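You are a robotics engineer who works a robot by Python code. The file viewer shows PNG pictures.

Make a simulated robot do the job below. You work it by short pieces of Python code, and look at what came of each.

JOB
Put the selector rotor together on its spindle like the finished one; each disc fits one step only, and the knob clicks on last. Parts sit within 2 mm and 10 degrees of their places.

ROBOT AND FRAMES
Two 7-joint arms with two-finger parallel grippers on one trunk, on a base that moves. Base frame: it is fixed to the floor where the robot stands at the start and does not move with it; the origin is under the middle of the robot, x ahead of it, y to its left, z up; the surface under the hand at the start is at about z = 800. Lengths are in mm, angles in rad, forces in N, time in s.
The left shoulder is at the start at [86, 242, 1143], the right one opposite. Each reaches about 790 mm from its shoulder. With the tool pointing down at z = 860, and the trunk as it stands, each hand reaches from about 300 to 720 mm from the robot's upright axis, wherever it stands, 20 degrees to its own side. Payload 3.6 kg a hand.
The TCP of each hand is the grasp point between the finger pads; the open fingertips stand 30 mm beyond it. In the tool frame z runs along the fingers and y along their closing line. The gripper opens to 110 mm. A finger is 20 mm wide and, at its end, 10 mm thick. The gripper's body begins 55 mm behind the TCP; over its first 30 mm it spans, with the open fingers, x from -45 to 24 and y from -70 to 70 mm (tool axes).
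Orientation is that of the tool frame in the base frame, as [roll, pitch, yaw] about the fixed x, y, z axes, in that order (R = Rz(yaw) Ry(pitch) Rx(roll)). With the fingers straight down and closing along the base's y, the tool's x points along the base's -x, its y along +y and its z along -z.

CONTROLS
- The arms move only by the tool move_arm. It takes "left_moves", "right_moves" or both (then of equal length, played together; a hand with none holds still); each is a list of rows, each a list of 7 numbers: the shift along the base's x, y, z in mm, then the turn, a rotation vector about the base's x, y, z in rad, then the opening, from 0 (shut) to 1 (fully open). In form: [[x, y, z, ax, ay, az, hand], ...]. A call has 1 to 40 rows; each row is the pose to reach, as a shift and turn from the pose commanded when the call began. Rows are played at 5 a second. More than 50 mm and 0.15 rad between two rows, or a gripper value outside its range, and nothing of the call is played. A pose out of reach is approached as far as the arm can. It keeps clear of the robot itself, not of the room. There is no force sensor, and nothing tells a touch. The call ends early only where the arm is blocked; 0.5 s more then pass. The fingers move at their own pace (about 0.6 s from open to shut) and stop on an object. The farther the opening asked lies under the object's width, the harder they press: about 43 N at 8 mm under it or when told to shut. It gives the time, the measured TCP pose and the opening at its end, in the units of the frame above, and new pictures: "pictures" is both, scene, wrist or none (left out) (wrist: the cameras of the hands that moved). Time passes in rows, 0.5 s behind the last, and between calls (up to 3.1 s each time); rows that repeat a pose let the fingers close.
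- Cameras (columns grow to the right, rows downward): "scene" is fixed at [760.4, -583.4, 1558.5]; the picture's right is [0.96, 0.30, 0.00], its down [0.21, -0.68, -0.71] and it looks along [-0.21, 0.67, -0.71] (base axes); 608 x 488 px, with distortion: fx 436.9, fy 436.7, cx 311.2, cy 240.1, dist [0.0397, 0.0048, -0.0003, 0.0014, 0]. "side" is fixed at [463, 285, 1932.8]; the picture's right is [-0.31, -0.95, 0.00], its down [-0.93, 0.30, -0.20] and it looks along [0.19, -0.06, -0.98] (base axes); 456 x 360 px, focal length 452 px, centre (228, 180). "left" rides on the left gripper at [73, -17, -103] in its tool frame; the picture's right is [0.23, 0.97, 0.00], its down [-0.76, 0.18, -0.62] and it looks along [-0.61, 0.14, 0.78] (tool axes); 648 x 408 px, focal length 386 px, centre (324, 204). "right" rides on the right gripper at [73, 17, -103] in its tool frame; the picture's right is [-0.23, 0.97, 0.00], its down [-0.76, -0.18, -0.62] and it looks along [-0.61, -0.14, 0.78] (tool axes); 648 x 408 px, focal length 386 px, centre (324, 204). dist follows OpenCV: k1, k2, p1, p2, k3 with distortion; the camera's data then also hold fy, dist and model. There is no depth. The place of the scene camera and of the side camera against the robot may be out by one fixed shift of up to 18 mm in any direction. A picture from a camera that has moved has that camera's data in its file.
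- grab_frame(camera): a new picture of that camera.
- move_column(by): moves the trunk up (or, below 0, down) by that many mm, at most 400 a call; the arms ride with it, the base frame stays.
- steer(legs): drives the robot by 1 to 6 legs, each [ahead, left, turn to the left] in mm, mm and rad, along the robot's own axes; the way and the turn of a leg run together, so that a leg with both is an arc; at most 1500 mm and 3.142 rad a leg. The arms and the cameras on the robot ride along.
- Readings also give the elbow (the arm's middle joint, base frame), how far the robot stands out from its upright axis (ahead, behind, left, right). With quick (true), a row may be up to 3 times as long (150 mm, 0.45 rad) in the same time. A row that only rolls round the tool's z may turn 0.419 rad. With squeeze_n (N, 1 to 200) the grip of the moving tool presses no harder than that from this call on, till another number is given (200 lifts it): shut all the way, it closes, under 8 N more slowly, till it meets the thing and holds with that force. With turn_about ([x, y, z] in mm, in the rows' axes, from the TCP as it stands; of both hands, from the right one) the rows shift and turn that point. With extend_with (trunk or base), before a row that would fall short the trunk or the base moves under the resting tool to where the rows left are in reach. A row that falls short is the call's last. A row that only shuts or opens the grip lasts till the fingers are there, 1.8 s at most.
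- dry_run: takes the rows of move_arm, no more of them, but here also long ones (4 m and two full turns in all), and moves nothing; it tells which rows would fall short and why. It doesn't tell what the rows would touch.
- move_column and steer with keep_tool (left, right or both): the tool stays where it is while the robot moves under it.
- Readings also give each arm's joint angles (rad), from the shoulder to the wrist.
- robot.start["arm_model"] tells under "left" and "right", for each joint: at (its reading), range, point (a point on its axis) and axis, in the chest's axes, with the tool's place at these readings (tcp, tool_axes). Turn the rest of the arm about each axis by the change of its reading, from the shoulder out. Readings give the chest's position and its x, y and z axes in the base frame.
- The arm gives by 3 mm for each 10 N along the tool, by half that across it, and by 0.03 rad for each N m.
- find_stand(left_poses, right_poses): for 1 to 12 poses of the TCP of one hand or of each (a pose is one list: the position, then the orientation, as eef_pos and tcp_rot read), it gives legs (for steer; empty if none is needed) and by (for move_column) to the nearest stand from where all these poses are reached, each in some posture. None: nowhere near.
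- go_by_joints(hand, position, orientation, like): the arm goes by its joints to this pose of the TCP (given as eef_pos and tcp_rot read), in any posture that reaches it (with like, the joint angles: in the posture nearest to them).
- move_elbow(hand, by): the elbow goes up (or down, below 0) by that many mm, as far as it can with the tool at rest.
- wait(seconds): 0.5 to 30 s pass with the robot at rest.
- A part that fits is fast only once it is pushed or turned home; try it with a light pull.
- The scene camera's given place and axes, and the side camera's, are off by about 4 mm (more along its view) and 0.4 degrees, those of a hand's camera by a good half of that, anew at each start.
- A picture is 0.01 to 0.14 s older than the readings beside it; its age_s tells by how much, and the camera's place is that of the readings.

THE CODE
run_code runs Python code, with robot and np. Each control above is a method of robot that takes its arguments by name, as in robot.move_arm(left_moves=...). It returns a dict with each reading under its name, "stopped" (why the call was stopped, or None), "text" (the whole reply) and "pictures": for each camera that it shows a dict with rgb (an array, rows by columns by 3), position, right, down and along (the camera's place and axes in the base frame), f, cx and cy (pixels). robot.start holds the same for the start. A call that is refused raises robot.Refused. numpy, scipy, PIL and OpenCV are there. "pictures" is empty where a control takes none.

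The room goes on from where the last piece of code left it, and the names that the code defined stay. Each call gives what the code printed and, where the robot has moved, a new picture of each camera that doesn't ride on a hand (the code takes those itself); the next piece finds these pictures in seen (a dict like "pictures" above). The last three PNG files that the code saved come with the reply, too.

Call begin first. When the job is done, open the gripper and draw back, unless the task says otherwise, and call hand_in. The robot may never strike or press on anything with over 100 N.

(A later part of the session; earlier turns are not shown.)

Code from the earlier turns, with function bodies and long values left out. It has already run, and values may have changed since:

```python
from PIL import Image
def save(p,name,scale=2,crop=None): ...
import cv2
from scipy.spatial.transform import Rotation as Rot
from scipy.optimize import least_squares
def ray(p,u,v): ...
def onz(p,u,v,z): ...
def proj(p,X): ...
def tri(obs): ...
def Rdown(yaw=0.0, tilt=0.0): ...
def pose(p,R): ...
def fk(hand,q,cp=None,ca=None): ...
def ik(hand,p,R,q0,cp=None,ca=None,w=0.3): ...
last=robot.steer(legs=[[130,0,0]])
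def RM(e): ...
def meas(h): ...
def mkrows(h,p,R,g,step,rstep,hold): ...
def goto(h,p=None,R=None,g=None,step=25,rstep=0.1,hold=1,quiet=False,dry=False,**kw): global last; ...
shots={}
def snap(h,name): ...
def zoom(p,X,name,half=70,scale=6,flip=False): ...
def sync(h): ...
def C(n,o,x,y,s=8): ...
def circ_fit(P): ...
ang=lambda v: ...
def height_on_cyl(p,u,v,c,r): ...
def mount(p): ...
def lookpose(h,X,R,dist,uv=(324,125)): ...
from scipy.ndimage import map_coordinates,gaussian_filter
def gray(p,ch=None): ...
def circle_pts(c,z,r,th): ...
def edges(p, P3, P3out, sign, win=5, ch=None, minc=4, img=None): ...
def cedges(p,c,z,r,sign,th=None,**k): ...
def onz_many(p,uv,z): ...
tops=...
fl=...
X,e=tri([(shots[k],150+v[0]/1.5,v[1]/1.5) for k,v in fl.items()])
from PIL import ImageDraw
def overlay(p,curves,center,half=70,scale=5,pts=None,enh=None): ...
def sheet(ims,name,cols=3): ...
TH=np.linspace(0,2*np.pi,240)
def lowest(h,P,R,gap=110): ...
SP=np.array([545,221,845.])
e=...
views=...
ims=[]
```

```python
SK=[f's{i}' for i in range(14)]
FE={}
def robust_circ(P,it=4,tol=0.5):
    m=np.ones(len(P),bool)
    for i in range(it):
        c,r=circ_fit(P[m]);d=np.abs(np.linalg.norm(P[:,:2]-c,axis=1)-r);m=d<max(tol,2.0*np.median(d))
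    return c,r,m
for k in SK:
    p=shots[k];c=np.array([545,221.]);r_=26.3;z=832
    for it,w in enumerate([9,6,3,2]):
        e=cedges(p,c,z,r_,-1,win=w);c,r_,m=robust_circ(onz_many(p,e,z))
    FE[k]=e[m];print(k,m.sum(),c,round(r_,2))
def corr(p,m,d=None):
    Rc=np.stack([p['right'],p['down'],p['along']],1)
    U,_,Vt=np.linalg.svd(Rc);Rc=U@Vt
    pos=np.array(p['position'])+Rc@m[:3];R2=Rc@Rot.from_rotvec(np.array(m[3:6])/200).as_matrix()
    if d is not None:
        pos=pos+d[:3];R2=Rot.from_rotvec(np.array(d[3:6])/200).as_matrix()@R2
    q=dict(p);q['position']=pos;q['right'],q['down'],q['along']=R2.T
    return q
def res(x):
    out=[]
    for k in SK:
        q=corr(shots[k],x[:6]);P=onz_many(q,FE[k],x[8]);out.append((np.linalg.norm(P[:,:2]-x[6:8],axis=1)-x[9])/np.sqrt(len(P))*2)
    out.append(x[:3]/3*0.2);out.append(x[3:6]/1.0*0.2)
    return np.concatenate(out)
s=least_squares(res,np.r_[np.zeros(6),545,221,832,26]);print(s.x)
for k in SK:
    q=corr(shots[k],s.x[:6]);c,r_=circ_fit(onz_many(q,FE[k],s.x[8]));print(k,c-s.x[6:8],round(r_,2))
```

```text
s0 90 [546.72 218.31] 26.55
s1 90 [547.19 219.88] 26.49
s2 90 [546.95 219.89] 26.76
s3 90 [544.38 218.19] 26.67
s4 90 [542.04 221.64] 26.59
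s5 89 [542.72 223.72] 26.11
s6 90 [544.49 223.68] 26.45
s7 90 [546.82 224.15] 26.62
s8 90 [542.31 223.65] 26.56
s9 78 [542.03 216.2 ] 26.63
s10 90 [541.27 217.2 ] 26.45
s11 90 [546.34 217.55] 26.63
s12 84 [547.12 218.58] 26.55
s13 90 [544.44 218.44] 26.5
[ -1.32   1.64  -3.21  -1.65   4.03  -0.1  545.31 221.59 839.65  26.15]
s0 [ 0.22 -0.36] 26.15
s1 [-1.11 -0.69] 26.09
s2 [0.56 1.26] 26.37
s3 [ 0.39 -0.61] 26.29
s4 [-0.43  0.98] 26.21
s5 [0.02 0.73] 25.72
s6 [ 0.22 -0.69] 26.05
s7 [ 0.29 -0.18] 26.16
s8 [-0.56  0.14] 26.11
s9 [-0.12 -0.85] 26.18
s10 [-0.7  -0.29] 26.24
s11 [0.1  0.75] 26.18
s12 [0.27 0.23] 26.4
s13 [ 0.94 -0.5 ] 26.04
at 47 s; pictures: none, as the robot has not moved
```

```python
T=np.array([np.r_[mount(shots[k])[0],(Rot.from_matrix(mount(shots[k])[1])*Rot.from_matrix(mount(shots['s0'])[1]).inv()).as_rotvec()*57.3] for k in SK])
print(T);print(T.mean(0),T.std(0))
for i in range(3):
    p=robot.grab_frame(camera='left')['pictures']['left'];print(p['position'],p['along'],p['age_s'])
for i in range(3):
    w=robot.wait(seconds=0.5);p=robot.grab_frame(camera='left')['pictures']['left'];print(w['left_eef_pos'],w['left_tcp_rot'],w['left_joint angles'],w['chest position'],p['position'],p['along'])
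print(last['left_eef_pos'],shots['s13']['position'])
```

```text
[[  73.89  -17.5  -102.12    0.      0.      0.  ]
 [  74.06  -16.04 -100.86    0.15   -0.03    0.05]
 [  74.35  -16.36 -102.82   -0.1    -0.07    0.01]
 [  72.56  -18.38 -104.31   -0.08   -0.13    0.13]
 [  73.52  -18.69 -102.81   -0.     -0.07    0.09]
 [  72.78  -18.5  -102.1     0.18   -0.09    0.12]
 [  71.9   -16.97 -102.54   -0.07   -0.01    0.07]
 [  72.28  -18.61 -102.17   -0.09    0.03    0.2 ]
 [  72.69  -18.34 -101.49    0.03   -0.05    0.12]
 [  70.68  -18.15 -102.27    0.14   -0.14    0.06]
 [  73.21  -19.37 -101.46   -0.02   -0.09    0.09]
 [  73.74  -16.55 -102.66    0.11   -0.05    0.06]
 [  72.4   -17.2  -102.5     0.11   -0.05    0.12]
 [  73.76  -17.35 -100.86    0.1    -0.17    0.15]]
[  72.99  -17.71 -102.21    0.03   -0.07    0.09] [0.96 0.97 0.86 0.1  0.05 0.05]
[ 538.   202.5 1042.3] [ 0.24  0.14 -0.96] 0.05
[ 538.   202.5 1042.3] [ 0.24  0.14 -0.96] 0.05
[ 538.   202.5 1042.3] [ 0.24  0.14 -0.96] 0.05
[564.1, 219.6, 920.2] [-3.14, -0.42, 3.142] [1.67, 0.785, -1.625, 1.761, 2.559, -2.105, 1.707] [196.9, -0.4, 1149.2] [ 537.8  202.4 1042.4] [ 0.24  0.14 -0.96]
[564.1, 219.7, 920.2] [-3.14, -0.42, 3.142] [1.67, 0.785, -1.625, 1.761, 2.559, -2.105, 1.707] [196.9, -0.4, 1149.2] [ 537.8  202.5 1042.3] [ 0.24  0.14 -0.96]
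[564.1, 219.7, 920.2] [-3.14, -0.42, 3.142] [1.67, 0.785, -1.625, 1.761, 2.559, -2.105, 1.707] [196.9, -0.4, 1149.2] [ 537.8  202.5 1042.3] [ 0.24  0.14 -0.96]
[564.2, 219.7, 920.1] [ 538.   202.5 1042.3]
at 48 s; pictures: scene, side
```

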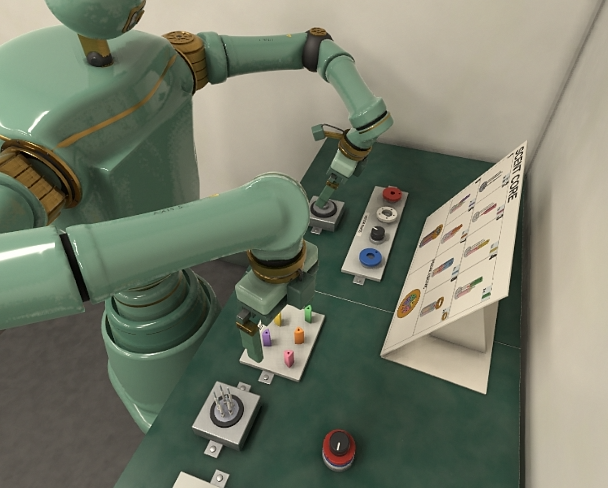

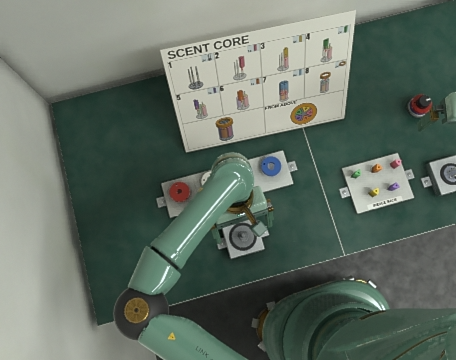

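```python
def nominal(keys):
    ms=[mount(shots[k]) for k in keys]
    return np.mean([m[0] for m in ms],0),Rot.from_matrix(np.array([m[1] for m in ms])).mean().as_matrix()
NOM={'left':nominal(SK),'right':nominal(['m0','m1','m2','m3'])}
print(NOM)
def fused(p,h='left'):
    t,Rm=NOM[h]
    Rc=Rot.from_matrix(np.stack([p['right'],p['down'],p['along']],1)).as_matrix()
    R=Rot.from_matrix(np.array([Rc@Rm.T,p['R']])).mean().as_matrix()
    return (np.array(p['position'])-R@t+p['tcp'])/2,R
def camfrom(p,P,R,m,h='left'):
    t,Rm=NOM[h];q=dict(p)
    q['position']=P+R@(t+m[:3]);R2=R@Rot.from_rotvec(np.radians(m[3:6])).as_matrix()@Rm
    q['right'],q['down'],q['along']=R2.T;q['P']=P;q['RR']=R
    return q
FP={k:fused(shots[k]) for k in SK}
def res(x,sr=0.25,st=2.5):
    out=[]
    for i,k in enumerate(SK):
        d=x[10+3*i:13+3*i]
        q=camfrom(shots[k],FP[k][0]+d,FP[k][1],x[:6]);P=onz_many(q,FE[k],x[8]);out.append((np.linalg.norm(P[:,:2]-x[6:8],axis=1)-x[9])/np.sqrt(len(P))/0.13)
        out.append(d/0.5)
    out.append(x[:3]/st);out.append(x[3:6]/sr)
    return np.concatenate(out)
for sr in [0.25,2]:
    s=least_squares(res,np.r_[np.zeros(6),545,221,832,26,np.zeros(3*len(SK))],args=(sr,));print(s.x[:10],s.cost*2)
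    print(np.sqrt(np.diag(np.linalg.inv(s.jac.T@s.jac)))[:10]);print(s.x[10:].reshape(-1,3).T)
```

```text
{'left': (array([  72.99,  -17.71, -102.21]), array([[ 0.23, -0.76, -0.61],
       [ 0.97,  0.18,  0.14],
       [-0.  , -0.62,  0.78]])), 'right': (array([  72.82,   16.74, -102.35]), array([[-0.23, -0.76, -0.61],
       [ 0.97, -0.18, -0.14],
       [ 0.  , -0.62,  0.78]]))}
[  0.01   1.11  -2.73  -0.55  -0.13  -0.18 545.7  221.41 838.03  26.18] 42.40651305448134
[0.82 0.66 1.28 0.15 0.16 0.2  0.17 0.17 0.76 0.15]
[[-0.6   0.34 -0.61  0.13  0.21  0.04  0.04 -0.36  0.17  0.14  0.95  0.1  -0.02 -0.54]
 [ 0.22 -0.14 -0.37 -0.09 -0.47  0.22  0.19  0.55 -0.51  0.05  0.46 -0.05  0.02 -0.07]
 [-0.24 -0.05 -0.52  0.1   0.16  0.57  0.15 -0.11 -0.01  0.06  0.12 -0.03 -0.23  0.03]]
[  0.29  -0.34  -2.59  -0.85  -0.21  -0.4  545.73 221.5  838.08  26.21] 33.52934152014684
[0.96 0.84 1.28 0.2  0.2  0.34 0.17 0.17 0.77 0.15]
[[-0.55  0.35 -0.55  0.22  0.28  0.07  0.03 -0.34  0.3   0.1   0.49  0.02  0.08 -0.49]
 [ 0.33 -0.03 -0.26 -0.01 -0.45  0.22  0.19  0.51 -0.46  0.06  0.18 -0.21 -0.16  0.11]
 [-0.21 -0.   -0.5   0.1   0.15  0.57  0.16 -0.1   0.01  0.03  0.03  0.02 -0.31  0.06]]
at 48 s; pictures: none, as the robot has not moved
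```

```python
s=least_squares(res,np.r_[np.zeros(6),545,221,832,26,np.zeros(3*len(SK))],args=(0.4,));print(s.x[:10]);ML=s.x[:6].copy();XS=s.x.copy()
p=shots['s10'];q=camfrom(p,np.zeros(3),np.eye(3),ML)
ims=[]
for y in (-55,55):
    cv=[np.linspace([x,y,30],[x,y,-10],100) for x in(-10,10)]+[np.linspace([-10,y,30],[10,y,30],60),np.linspace([10,y,30],[10,y*65/55,30],30)]
    ims.append(overlay(q,cv,[0,y,20],50,7,enh=(20,140)))
sheet(ims,'a.png',2)
```

```text
[  0.15   0.4   -2.66  -0.7   -0.17  -0.27 545.71 221.45 838.06  26.19]
at 48 s; pictures: a.png
```

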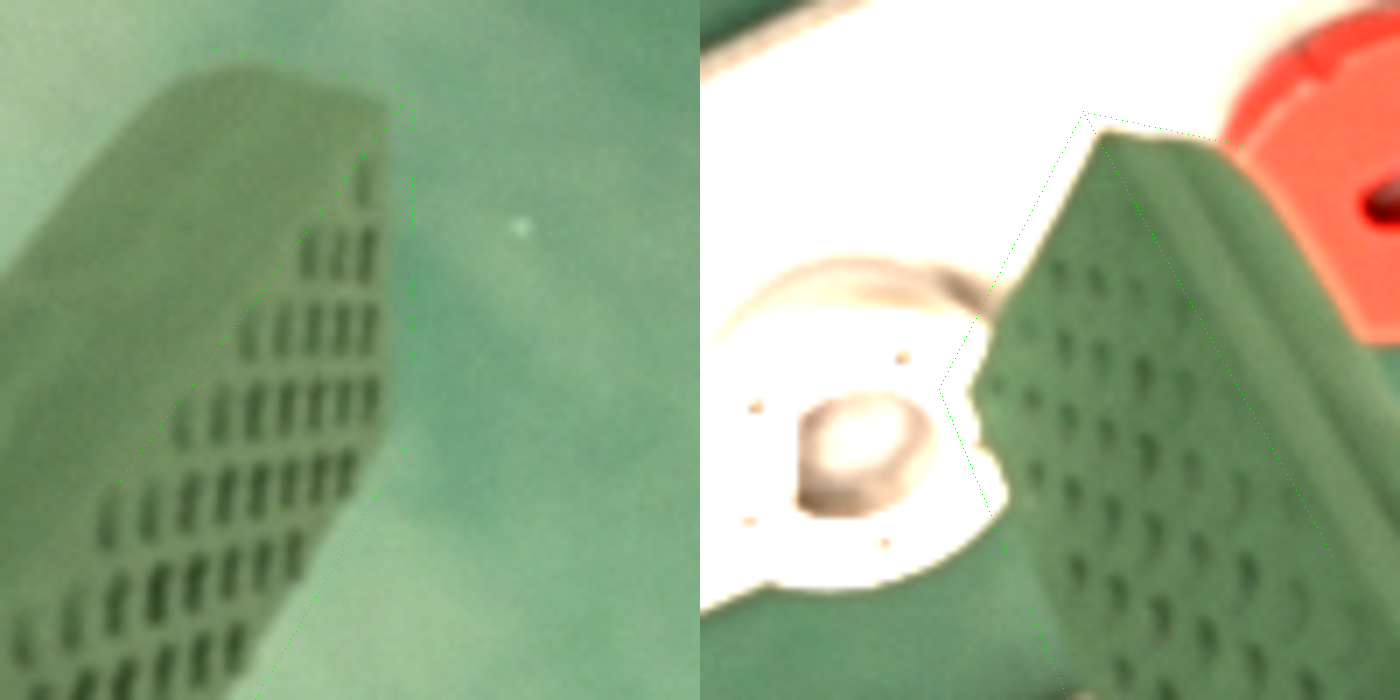

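```python
med=np.median(np.array([shots[k]['rgb'] for k in SK]),0)
pm={'rgb':np.clip((med-20)/110*255,0,255)}
save(pm,'a.png',12,(130,70,190,150));save(pm,'b.png',12,(430,130,490,210))
for y in (-55,55):
    for x in (10,-10): print(x,y,proj(q,[x,y,30]))
```

```text
10 -55 [[175.41  82.53]]
-10 -55 [[175.52 131.58]]
10 55 [[459.28 143.5 ]]
-10 55 [[438.66 183.1 ]]
at 48 s; pictures: a.png, b.png
```

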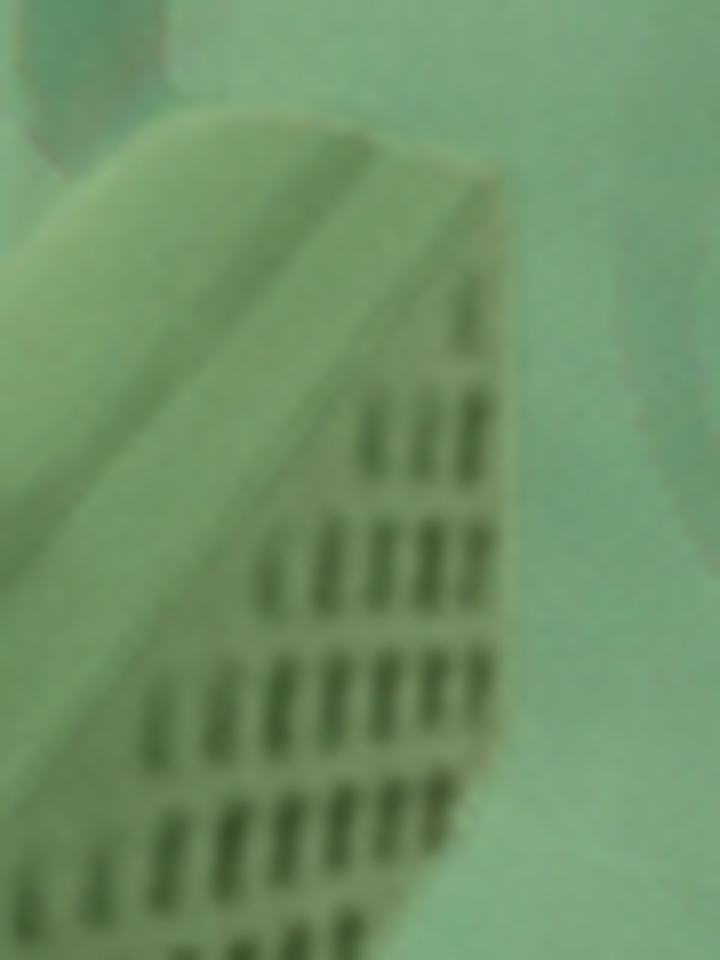

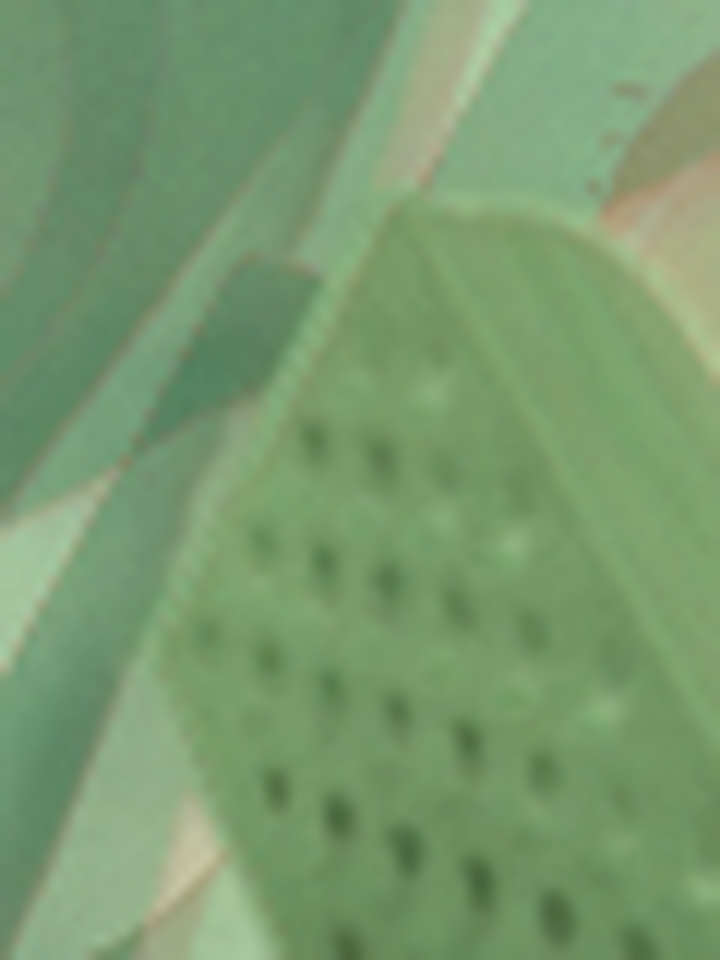

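```python
FC=np.array([[171.6,83.3],[171.8,131.6],[462.7,145.8],[442.6,183.5]])
def res2(x):
    r1=res(x[:-2],0.35,2.5)
    q=camfrom(shots['s0'],np.zeros(3),np.eye(3),x[:6]);zt,w=x[-2:]
    uv=proj(q,[[w,-55,zt],[-w,-55,zt],[w,55,zt],[-w,55,zt]])
    return np.r_[r1,((uv-FC)/0.7).ravel(),(zt-30)/0.6,(w-10)/0.4]
s=least_squares(res2,np.r_[XS,30,10]);print(s.x[:10],s.x[-2:],s.cost*2,s.fun[-10:]);print(np.sqrt(np.diag(np.linalg.inv(s.jac.T@s.jac)))[:10])
ML=s.x[:6].copy();XS2=s.x.copy();AX=s.x[6:8].copy();ZF=s.x[8];RF=s.x[9]
CAM={k:camfrom(shots[k],FP[k][0]+s.x[10+3*i:13+3*i],FP[k][1],ML) for i,k in enumerate(SK)}
def rect(q,c,z,half=16,res_=16,img=None):
    # picture up = +x base, picture left = +y base (as seen from above)
    n=int(2*half*res_);g=(np.arange(n)+0.5)/res_-half
    X=c[0]-g[:,None]+0*g[None,:];Y=c[1]-g[None,:]+0*g[:,None]
    uv=proj(q,np.c_[X.ravel(),Y.ravel(),np.full(n*n,z)]).astype(np.float32)
    a=np.asarray(q['rgb'] if img is None else img).astype(np.float32)
    return cv2.remap(a,uv[:,0].reshape(n,n),uv[:,1].reshape(n,n),cv2.INTER_CUBIC)
def norm8(a,lo=0.5,hi=99.5):
    l,h=np.percentile(a,[lo,hi]);return Image.fromarray(np.clip((a-l)/(h-l)*255,0,255).astype(np.uint8))
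ims=[]
for dz in [3,5,7,9,14,16,18,20,25,27,29,31,33,35,37,39]:
    acc=0
    for k in SK:
        g=gray(CAM[k]);g=np.log(g+10);g=g-gaussian_filter(g,2.5)
        acc=acc+rect(CAM[k],AX,ZF+dz,15,13,img=g)
    im=norm8(acc).convert('RGB');ImageDraw.Draw(im).text((5,5),str(dz),fill=(255,255,0));ims.append(im)
sheet(ims,'a.png',4)
```

```text
[ -1.71   0.75   0.28  -0.7   -0.    -0.2  545.65 221.43 837.43  25.85] [29.65  9.54] 49.51166909596776 [ 0.14  0.25  0.46 -0.11 -0.43 -0.56 -0.7   0.8  -0.59 -1.15]
[0.43 0.46 0.63 0.12 0.15 0.13 0.17 0.17 0.63 0.08]
at 48 s; pictures: a.png
```

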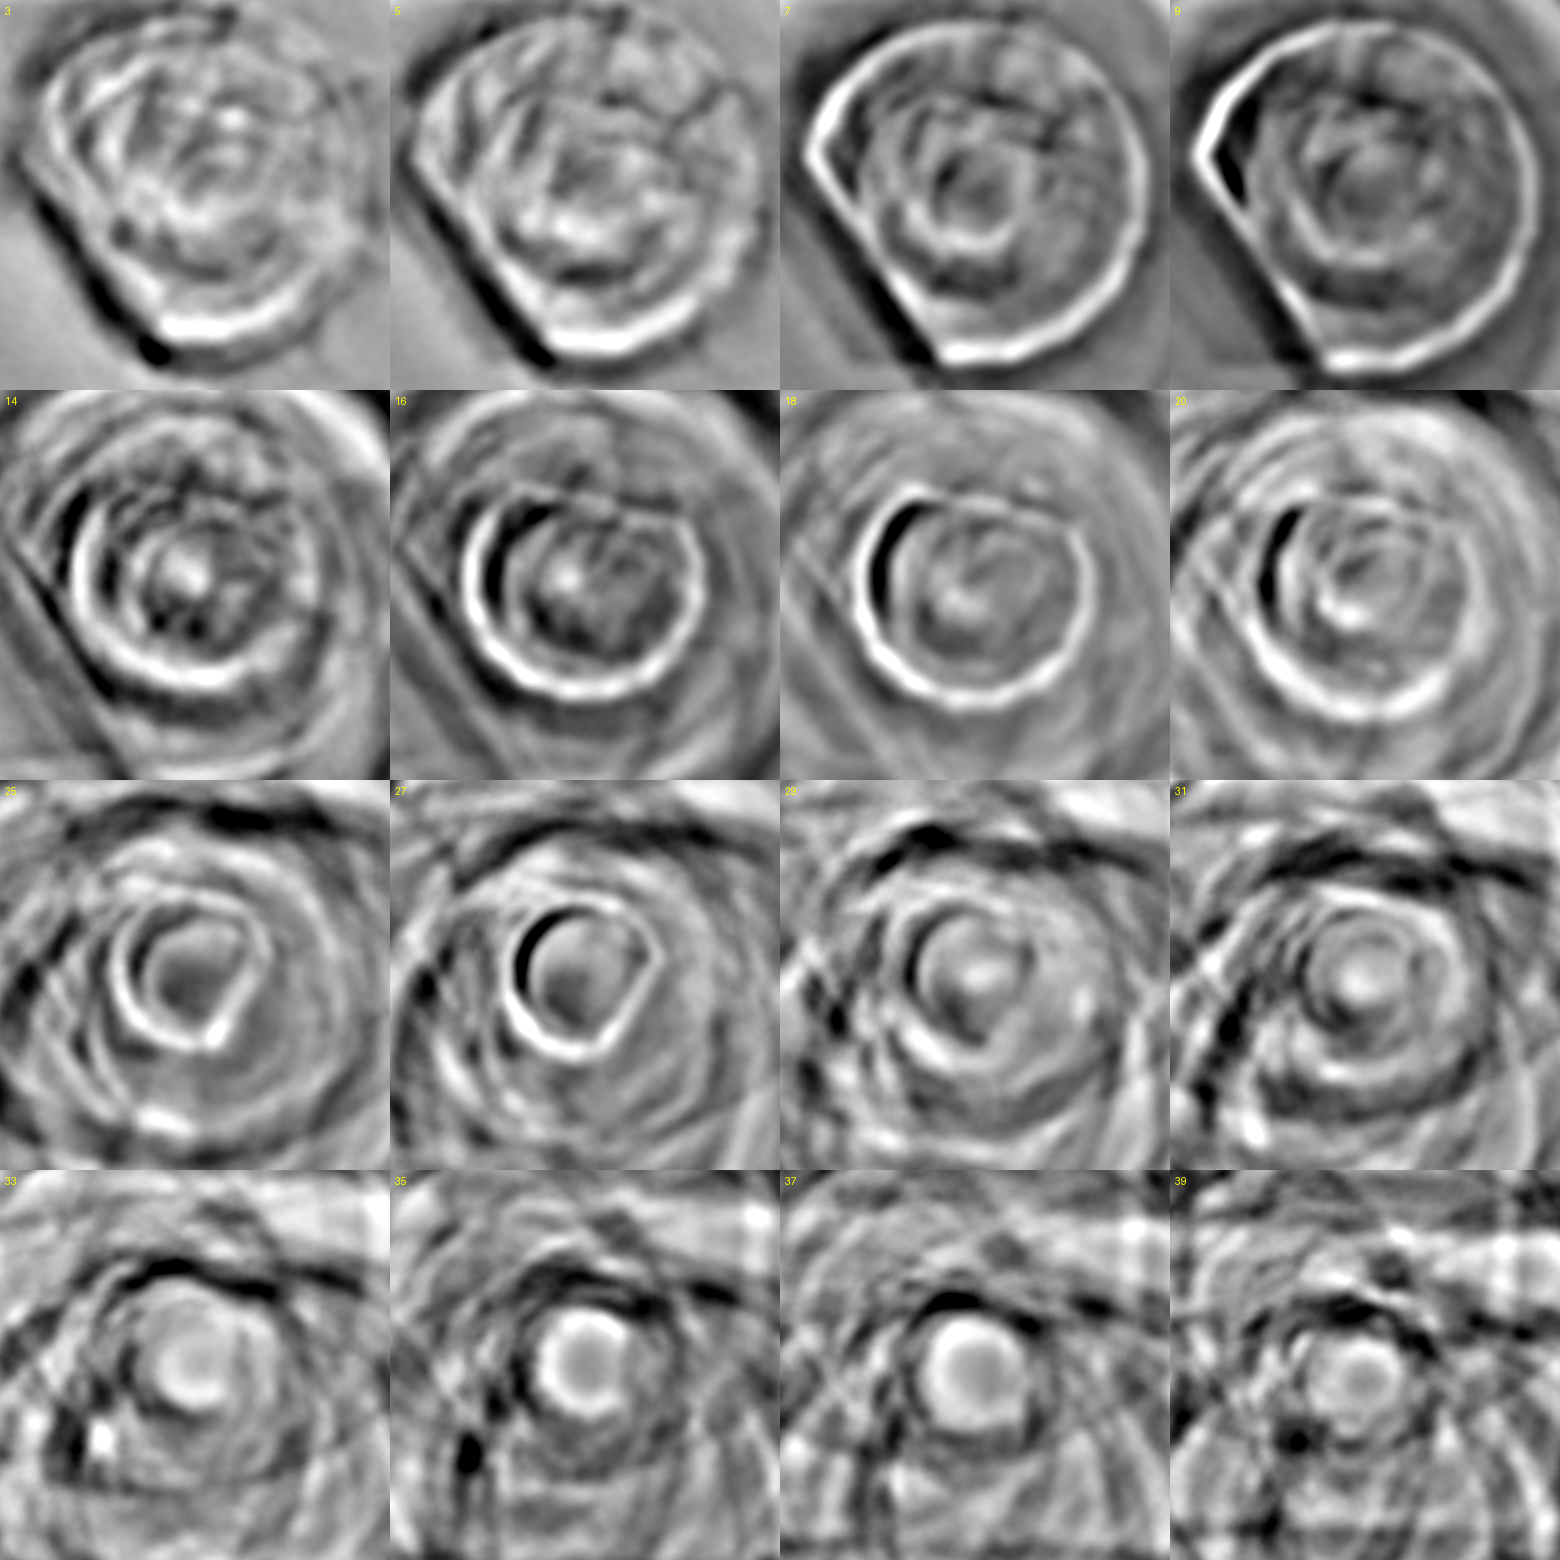

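```python
PARTS={'red':np.array([700,337,828.]),'white':np.array([700,254,828.]),'knob':np.array([691,177,832.]),'blue':np.array([691,99,828.])}
def boardgap(P,R):
    pts=np.array([[x,y,30] for x in(-10,10) for y in(-65,65)]+[[x,y,z] for x in(-45,24) for y in (-70,70) for z in(-55,-85)]+[[100,-17,-90],[100,-17,-125],[-50,0,-200],[50,0,-200],[0,50,-200],[0,-50,-200]])
    W=P+pts@R.T
    a=np.array([797,294,805.]);b=np.array([760,-128,803.]);c=np.array([949,277,1067.]);n=np.cross(b-a,c-a);n/=np.linalg.norm(n);n*=-np.sign(n[0])
    return round(((W-a)@n).min(),1)
goto('left',[600,222,960],Rdown(0,0.1),hold=0)
ims=[]
for nm in ['red','white','knob','blue']:
    R=Rdown(0,0.1);P=lookpose('left',PARTS[nm],R,190,(324,110));print(P,boardgap(P,R),lowest('left',P,R))
    goto('left',P,R,hold=3);sync('left');p=snap('left',nm+'0');ims.append(overlay(camfrom(p,*fused(p),ML),[],PARTS[nm],70,4))
sheet(ims,'a.png',2)
```

```text
left t 49.7 pos [600.6 222.7 960.9] err [0.6 0.7 0.9] roterr(deg) [ 0.02 -0.11 -0.04] gap 109.9 q [1.703, 0.84, -1.496, 1.873, 2.323, -2.049, 1.728] elb [449.5, 451.8, 1135.6]
[703.33 336.02 898.36] 104.5 (np.float64(867.5069266004072), np.float64(753.5928505196698))
left t 52.3 pos [704.8 336.3 896.7] err [ 1.47  0.28 -1.66] roterr(deg) [-0.15 -0.11  0.05] gap 109.9 q [1.527, 0.782, -1.386, 1.267, 2.121, -2.002, 1.136] elb [449.8, 440.4, 1099.9]
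[703.33 253.02 898.36] 98.4 (np.float64(867.5069266004072), np.float64(753.5928505196698))
left t 53.7 pos [702.5 252.  898.1] err [-0.83 -1.02 -0.26] roterr(deg) [-0.15 -0.11  0.05] gap 109.9 q [1.553, 0.653, -1.431, 1.328, 2.131, -1.991, 1.326] elb [477.7, 406.5, 1098.1]
[694.33 176.02 902.36] 102.5 (np.float64(871.5069266004072), np.float64(744.5928505196698))
left t 55.2 pos [694.9 174.9 900.1] err [ 0.57 -1.12 -2.26] roterr(deg) [-0.15 -0.11  0.05] gap 109.9 q [1.583, 0.511, -1.473, 1.351, 2.145, -1.976, 1.485] elb [498.2, 370.3, 1100.5]
[694.33  98.02 898.36] 94.8 (np.float64(867.5069266004072), np.float64(744.5928505196698))
left t 56.7 pos [696.3  96.5 898.8] err [ 1.97 -1.52  0.44] roterr(deg) [-0.03 -0.11 -0.03] gap 109.9 q [1.597, 0.316, -1.501, 1.246, 2.14, -1.955, 1.567] elb [517.3, 309.3, 1102.0]
at 57 s; pictures: scene, side, a.png
```

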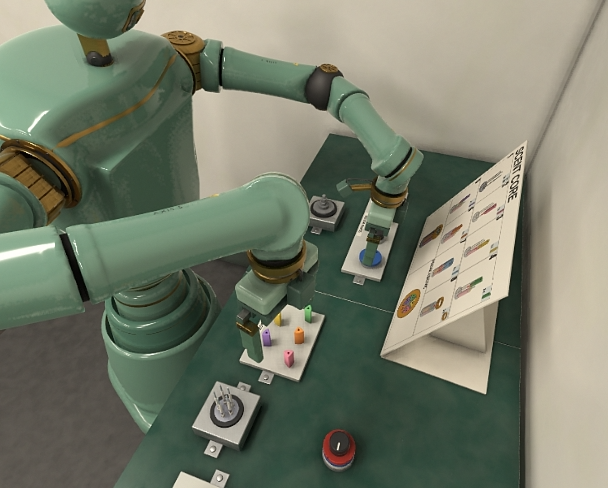

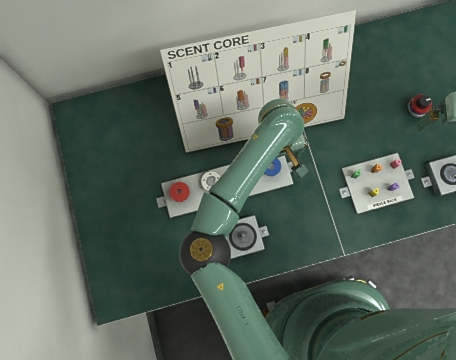

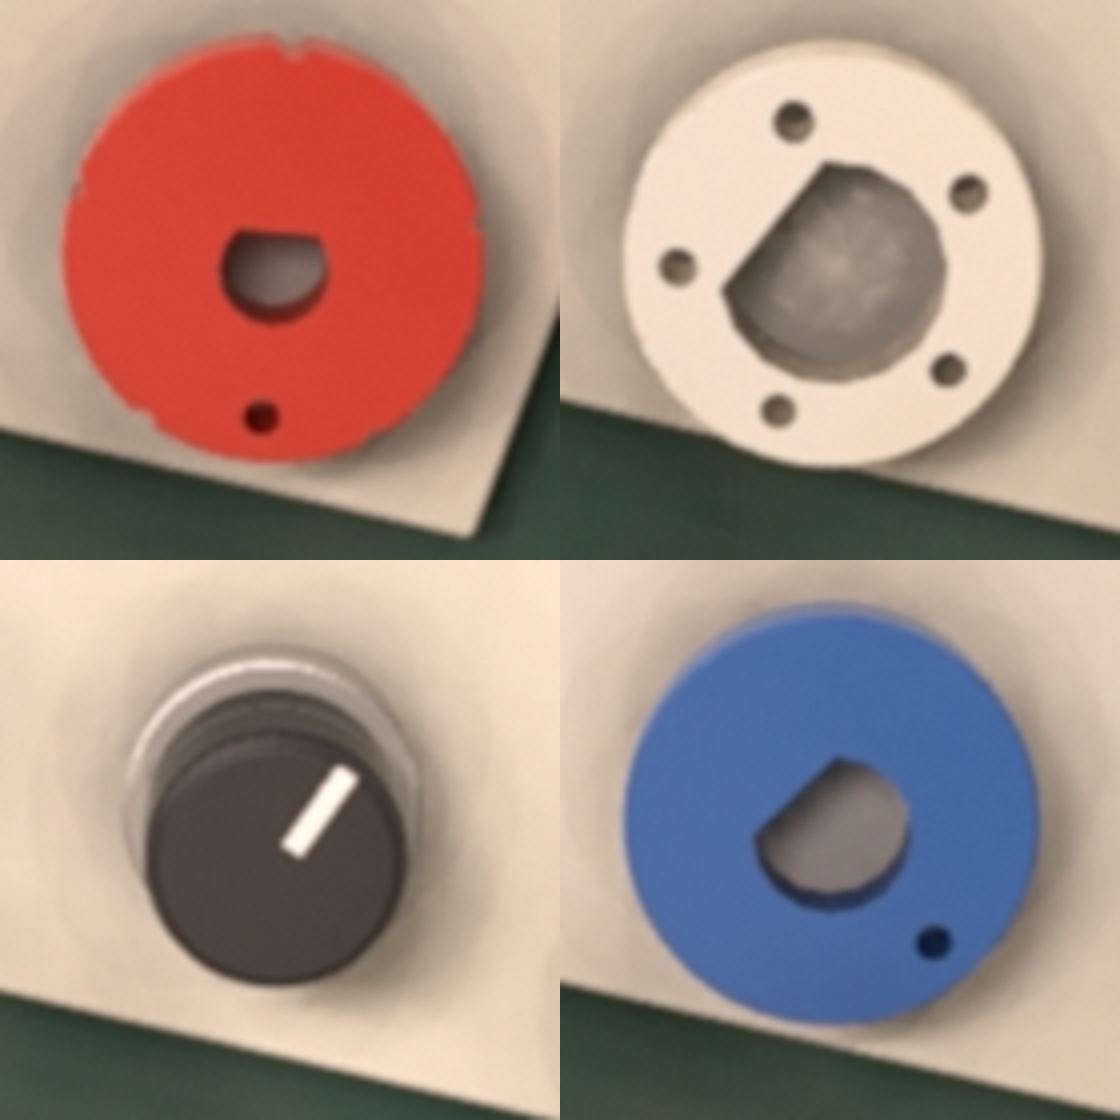

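```python
ims=[]
for j,(yaw,tilt,dist,uv,order) in enumerate([(-1.6,0,195,(324,120),['blue','knob','white','red']),(-2.9,0.15,195,(324,110),['red','white','knob','blue'])]):
  for nm in order:
    R=Rdown(yaw,tilt);P=lookpose('left',PARTS[nm],R,dist,uv);bg=boardgap(P,R);print(P,bg,lowest('left',P,R))
    assert bg>40
    goto('left',P,R,hold=3,rstep=0.14);sync('left');p=snap('left',nm+str(j+1));ims.append(overlay(camfrom(p,*fused(p),ML),[],PARTS[nm],65,3))
sheet(ims,'a.png',4)
```

```text
[688.84 109.03 900.81] 56.2 (np.float64(870.8094283466178), np.float64(759.5128914723435))
left t 59.9 pos [687.7 106.5 902.1] err [-1.14 -2.53  1.29] roterr(deg) [0.12 0.09 0.14] gap 109.9 q [1.424, 0.368, -1.243, 1.415, 1.965, -2.129, 0.108] elb [505.7, 329.9, 1062.2]
[688.84 187.03 904.81] 63.9 (np.float64(874.8094283466178), np.float64(759.5128914723435))
left t 61.4 pos [687.2 186.9 906.7] err [-1.64 -0.13  1.89] roterr(deg) [ 0.11 -0.03  0.14] gap 109.9 q [1.386, 0.562, -1.175, 1.508, 1.997, -2.157, 0.012] elb [482.5, 386.1, 1058.1]
[697.84 264.03 900.81] 59.8 (np.float64(870.8094283466178), np.float64(768.5128914723435))
left t 63.0 pos [696.5 263.3 901.8] err [-1.34 -0.73  0.99] roterr(deg) [ 0.11 -0.03  0.14] gap 109.9 q [1.349, 0.689, -1.11, 1.464, 1.977, -2.138, -0.182] elb [457.4, 420.6, 1058.2]
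[697.84 347.03 900.81] 65.8 (np.float64(870.8094283466178), np.float64(768.5128914723435))
left t 64.5 pos [696.9 344.4 900.9] err [-0.94 -2.63  0.09] roterr(deg) [ 0.11 -0.03  0.14] gap 109.9 q [1.307, 0.824, -1.04, 1.412, 1.967, -2.112, -0.389] elb [430.2, 453.6, 1063.7]
[694.31 337.11 902.89] 96.9 (np.float64(871.7361110064853), np.float64(776.5251192524572))
left t 67.2 pos [692.7 335.5 904.1] err [-1.61 -1.61  1.21] roterr(deg) [-0.12 -0.15 -0.06] gap 109.9 q [1.148, 0.836, -0.853, 1.595, 1.78, -2.098, -1.637] elb [413.5, 460.9, 1035.2]
[694.31 254.11 902.89] 90.8 (np.float64(871.7361110064853), np.float64(776.5251192524572))
left t 68.7 pos [691.7 252.1 903.3] err [-2.61 -2.01  0.41] roterr(deg) [-0.01 -0.12  0.08] gap 109.9 q [1.216, 0.696, -0.967, 1.648, 1.794, -2.157, -1.4] elb [442.4, 424.5, 1031.2]
[685.31 177.11 906.89] 95.0 (np.float64(875.7361110064853), np.float64(767.5251192524572))
left t 70.2 pos [685.7 174.8 907.6] err [ 0.39 -2.31  0.71] roterr(deg) [-0.01 -0.12  0.08] gap 109.9 q [1.276, 0.543, -1.056, 1.651, 1.82, -2.222, -1.196] elb [467.4, 380.0, 1031.9]
[685.31  99.11 902.89] 87.3 (np.float64(871.7361110064853), np.float64(767.5251192524572))
left t 71.7 pos [683.2  98.1 902. ] err [-2.11 -1.01 -0.89] roterr(deg) [-0.01 -0.12  0.08] gap 109.9 q [1.321, 0.356, -1.14, 1.56, 1.789, -2.217, -1.08] elb [495.3, 325.2, 1030.0]
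at 72 s; pictures: scene, side, a.png
```

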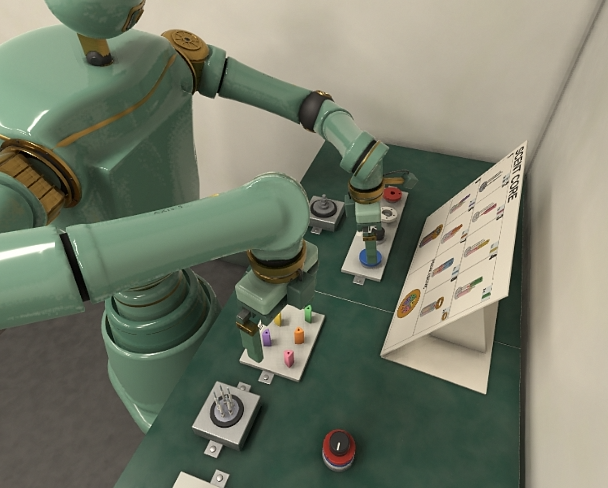

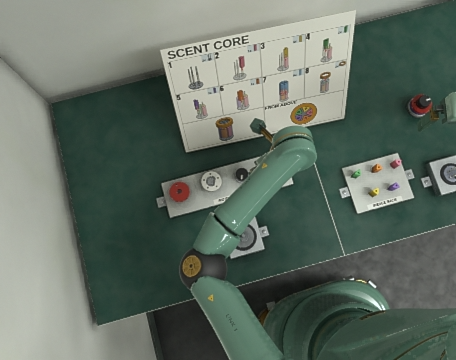

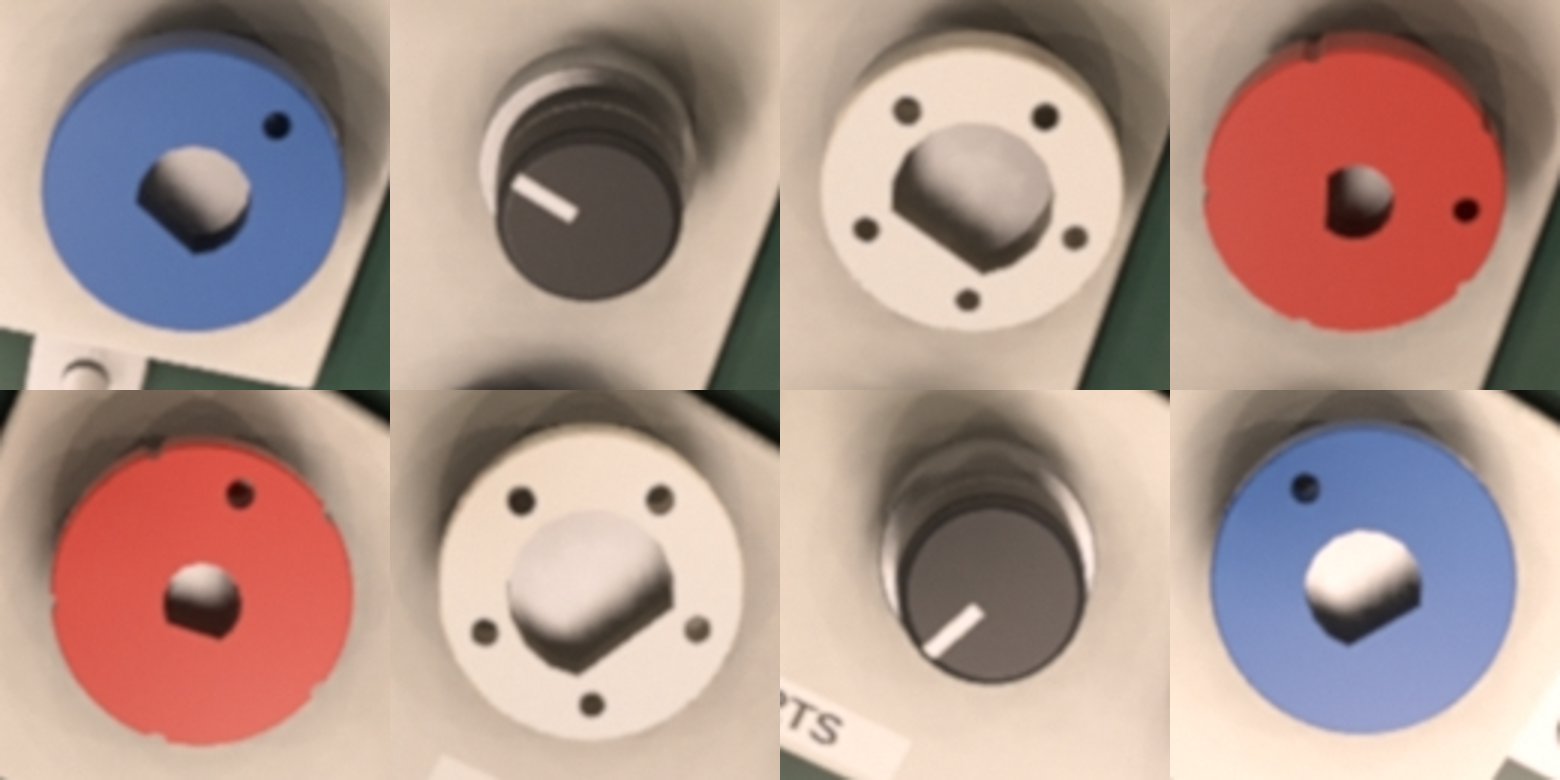

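```python
def getcam(k,h='left'):
    p=shots[k];return camfrom(p,*fused(p,h),ML if h=='left' else MR,h)
def pixfrom(k,center,half,scale,x,y):
    q=getcam(k);u,v=proj(q,center)[0];u=int(round(u))-half;v=int(round(v))-half
    return (q,u+x/scale-0.5,v+y/scale-0.5)
def t3(nm,a,b,c):
    return tri([pixfrom(nm+'0',PARTS[nm],70,4,*a),pixfrom(nm+'1',PARTS[nm],65,3,*b),pixfrom(nm+'2',PARTS[nm],65,3,*c)])
print('red dot',t3('red',(261,418),(1466-1170,210),(240,494-390)))
print('blue dot',t3('blue',(934-560,942-560),(277,125),(1305-1170,488-390)))
print('white',t3('white',(794-560,121),(968-780,300),(697-390,629-390)),t3('white',(778-560,410),(1045-780,117),(521-390,501-390)))
print('knob',t3('knob',(290,853-560),(575-390,216),(980-780,609-390)),t3('knob',(349,769-560),(514-390,180),(927-780,654-390)))
# oblique view of the tray
R=Rdown(-1.0,-0.5);P=lookpose('left',[693,170,822],R,250,(324,150));print(P,boardgap(P,R),lowest('left',P,R),ik('left',P,R,np.array([1.6,1,-1.5,2.2,2.1,-1.9,0.8])))
```

```text
red dot (array([716.26, 338.14, 830.14]), [0.32, 0.51, 0.52])
blue dot (array([700.56, 113.5 , 828.53]), [0.57, 0.2, 0.75])
white (array([695.92, 237.98, 825.63]), [13.75, 7.41, 6.62]) (array([711.01, 262.13, 825.46]), [13.91, 6.31, 7.91])
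knob (array([689.44, 176.75, 839.64]), [0.54, 0.62, 0.73]) (array([679.  , 180.94, 839.47]), [0.5, 0.57, 0.66])
[630.13 245.98 897.52] 119.2 (np.float64(866.3972663532842), np.float64(697.3419272481403)) (array([ 1.33,  1.13, -1.33,  1.96,  1.79, -1.19,  0.1 ]), np.float64(0.0010429394103448311))
at 72 s; pictures: none, as the robot has not moved
```

```python
goto('left',[660,150,940],Rdown(-2.0,0),rstep=0.14,hold=0)
R=Rdown(-1.0,-0.5);P=lookpose('left',[693,170,822],R,265,(324,150))
goto('left',P,R,hold=3,rstep=0.14);sync('left');p=snap('left','tray0');save(p,'a.png',4,(130,0,530,260))
```

```text
left t 73.6 pos [659.1 148.8 940. ] err [-0.9 -1.2  0. ] roterr(deg) [-0.09  0.21  0.14] gap 109.9 q [1.491, 0.543, -1.258, 1.634, 2.126, -2.185, -0.192] elb [491.0, 379.2, 1084.4]
left t 75.8 pos [620.7 256.1 906.7] err [-1.09  0.38  1.4 ] roterr(deg) [-0.08 -0.09 -0.07] gap 109.9 q [1.033, 1.124, -0.948, 2.004, 1.794, -1.374, 0.143] elb [343.6, 513.5, 1058.0]
at 76 s; pictures: scene, side, a.png
```

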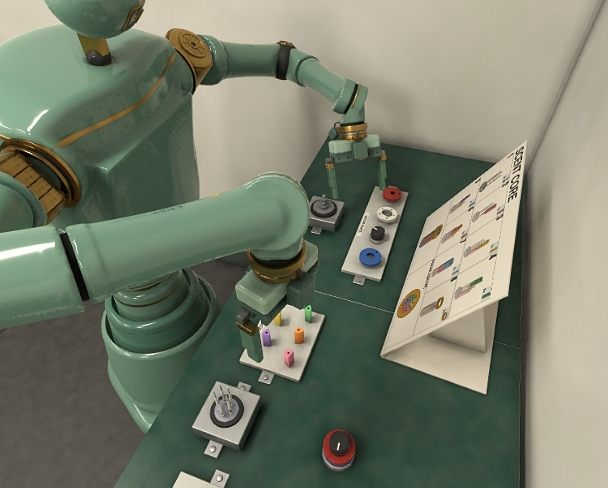

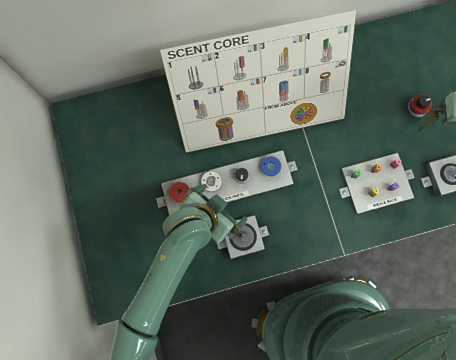

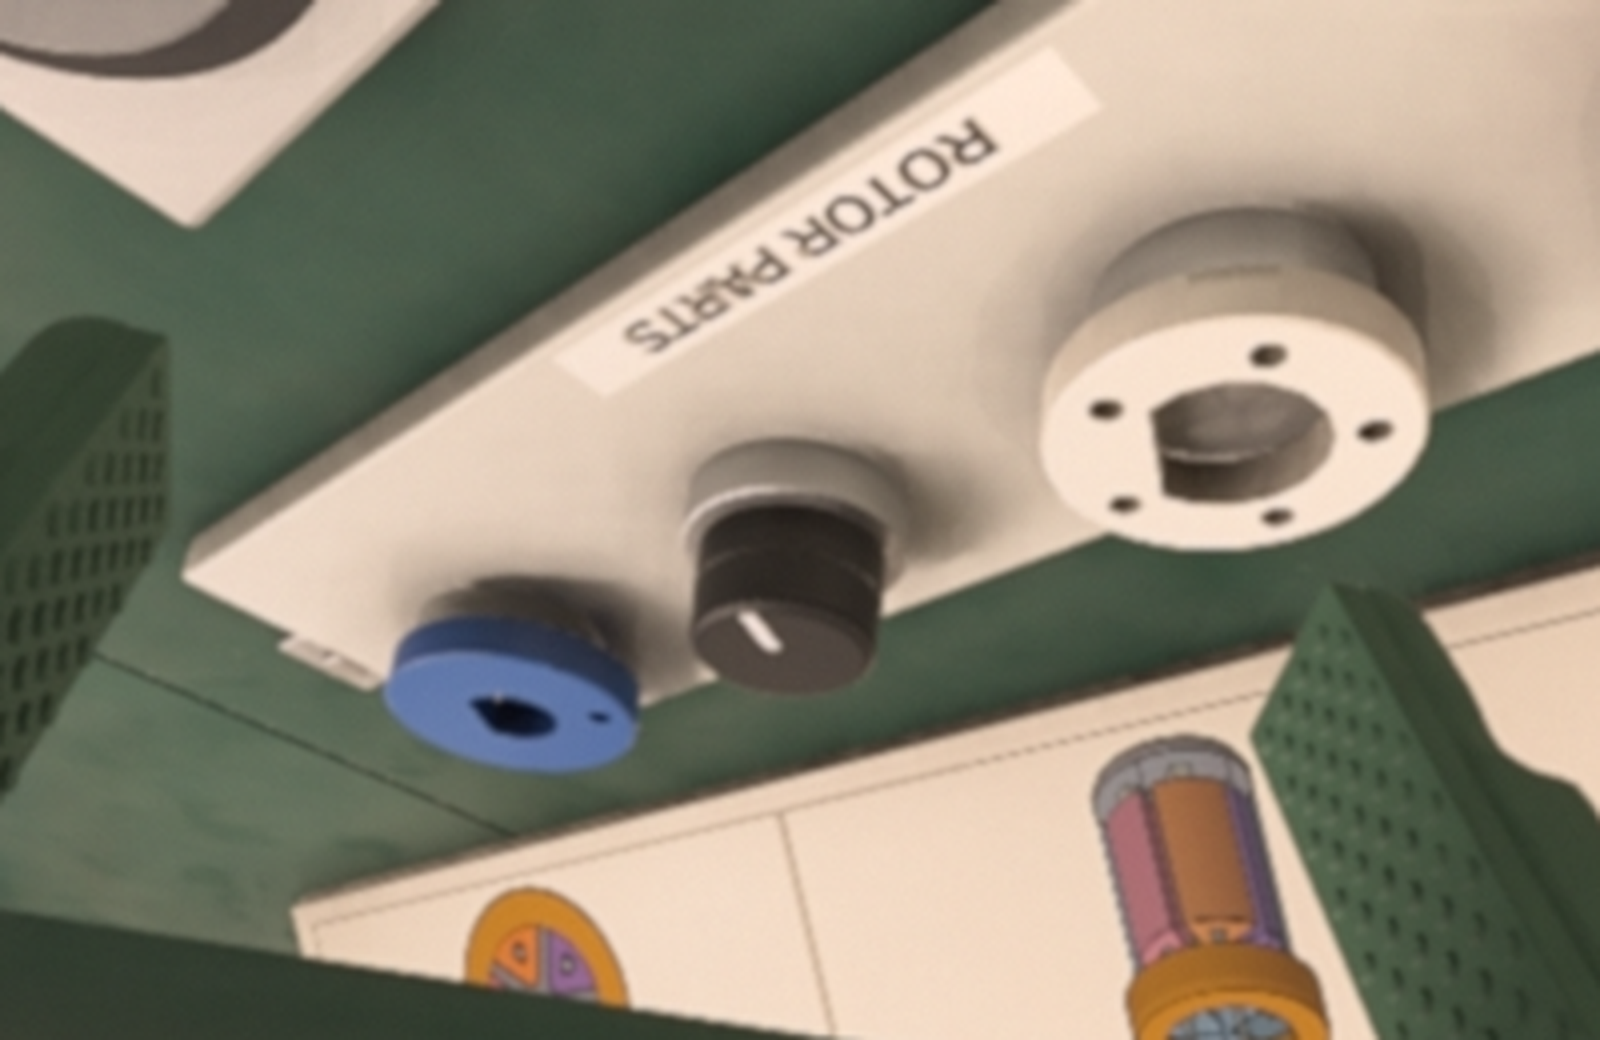

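```python
def Dpts(c,z,rh,df,phi,n=40,nf=16,out=0.0,trim=0.15):
    a=np.arccos(df/rh);hc=np.sqrt(rh*rh-df*df)
    th=phi+np.linspace(a+trim,2*np.pi-a-trim,n)
    arc=circle_pts(c,z,rh+out,th)
    nn=np.array([np.cos(phi),np.sin(phi)]);tt=np.array([-nn[1],nn[0]])
    fl=np.array(c[:2])+nn*(df+out)+np.linspace(-hc+1.2,hc-1.2,nf)[:,None]*tt
    return arc,np.c_[fl,np.full(nf,z)]
CH={'red':[1,-0.5,-0.3],'blue':[-0.7,0,1],'white':[.33,.33,.33]}
ims=[]
for nm in ['white','blue','red']:
    for j in range(3):
        q=getcam(nm+str(j));ims.append(Image.fromarray(np.clip(rect(q,PARTS[nm],829.3,30,7),0,255).astype(np.uint8)))
sheet(ims,'a.png',3)
```

```text
at 76 s; pictures: a.png
```

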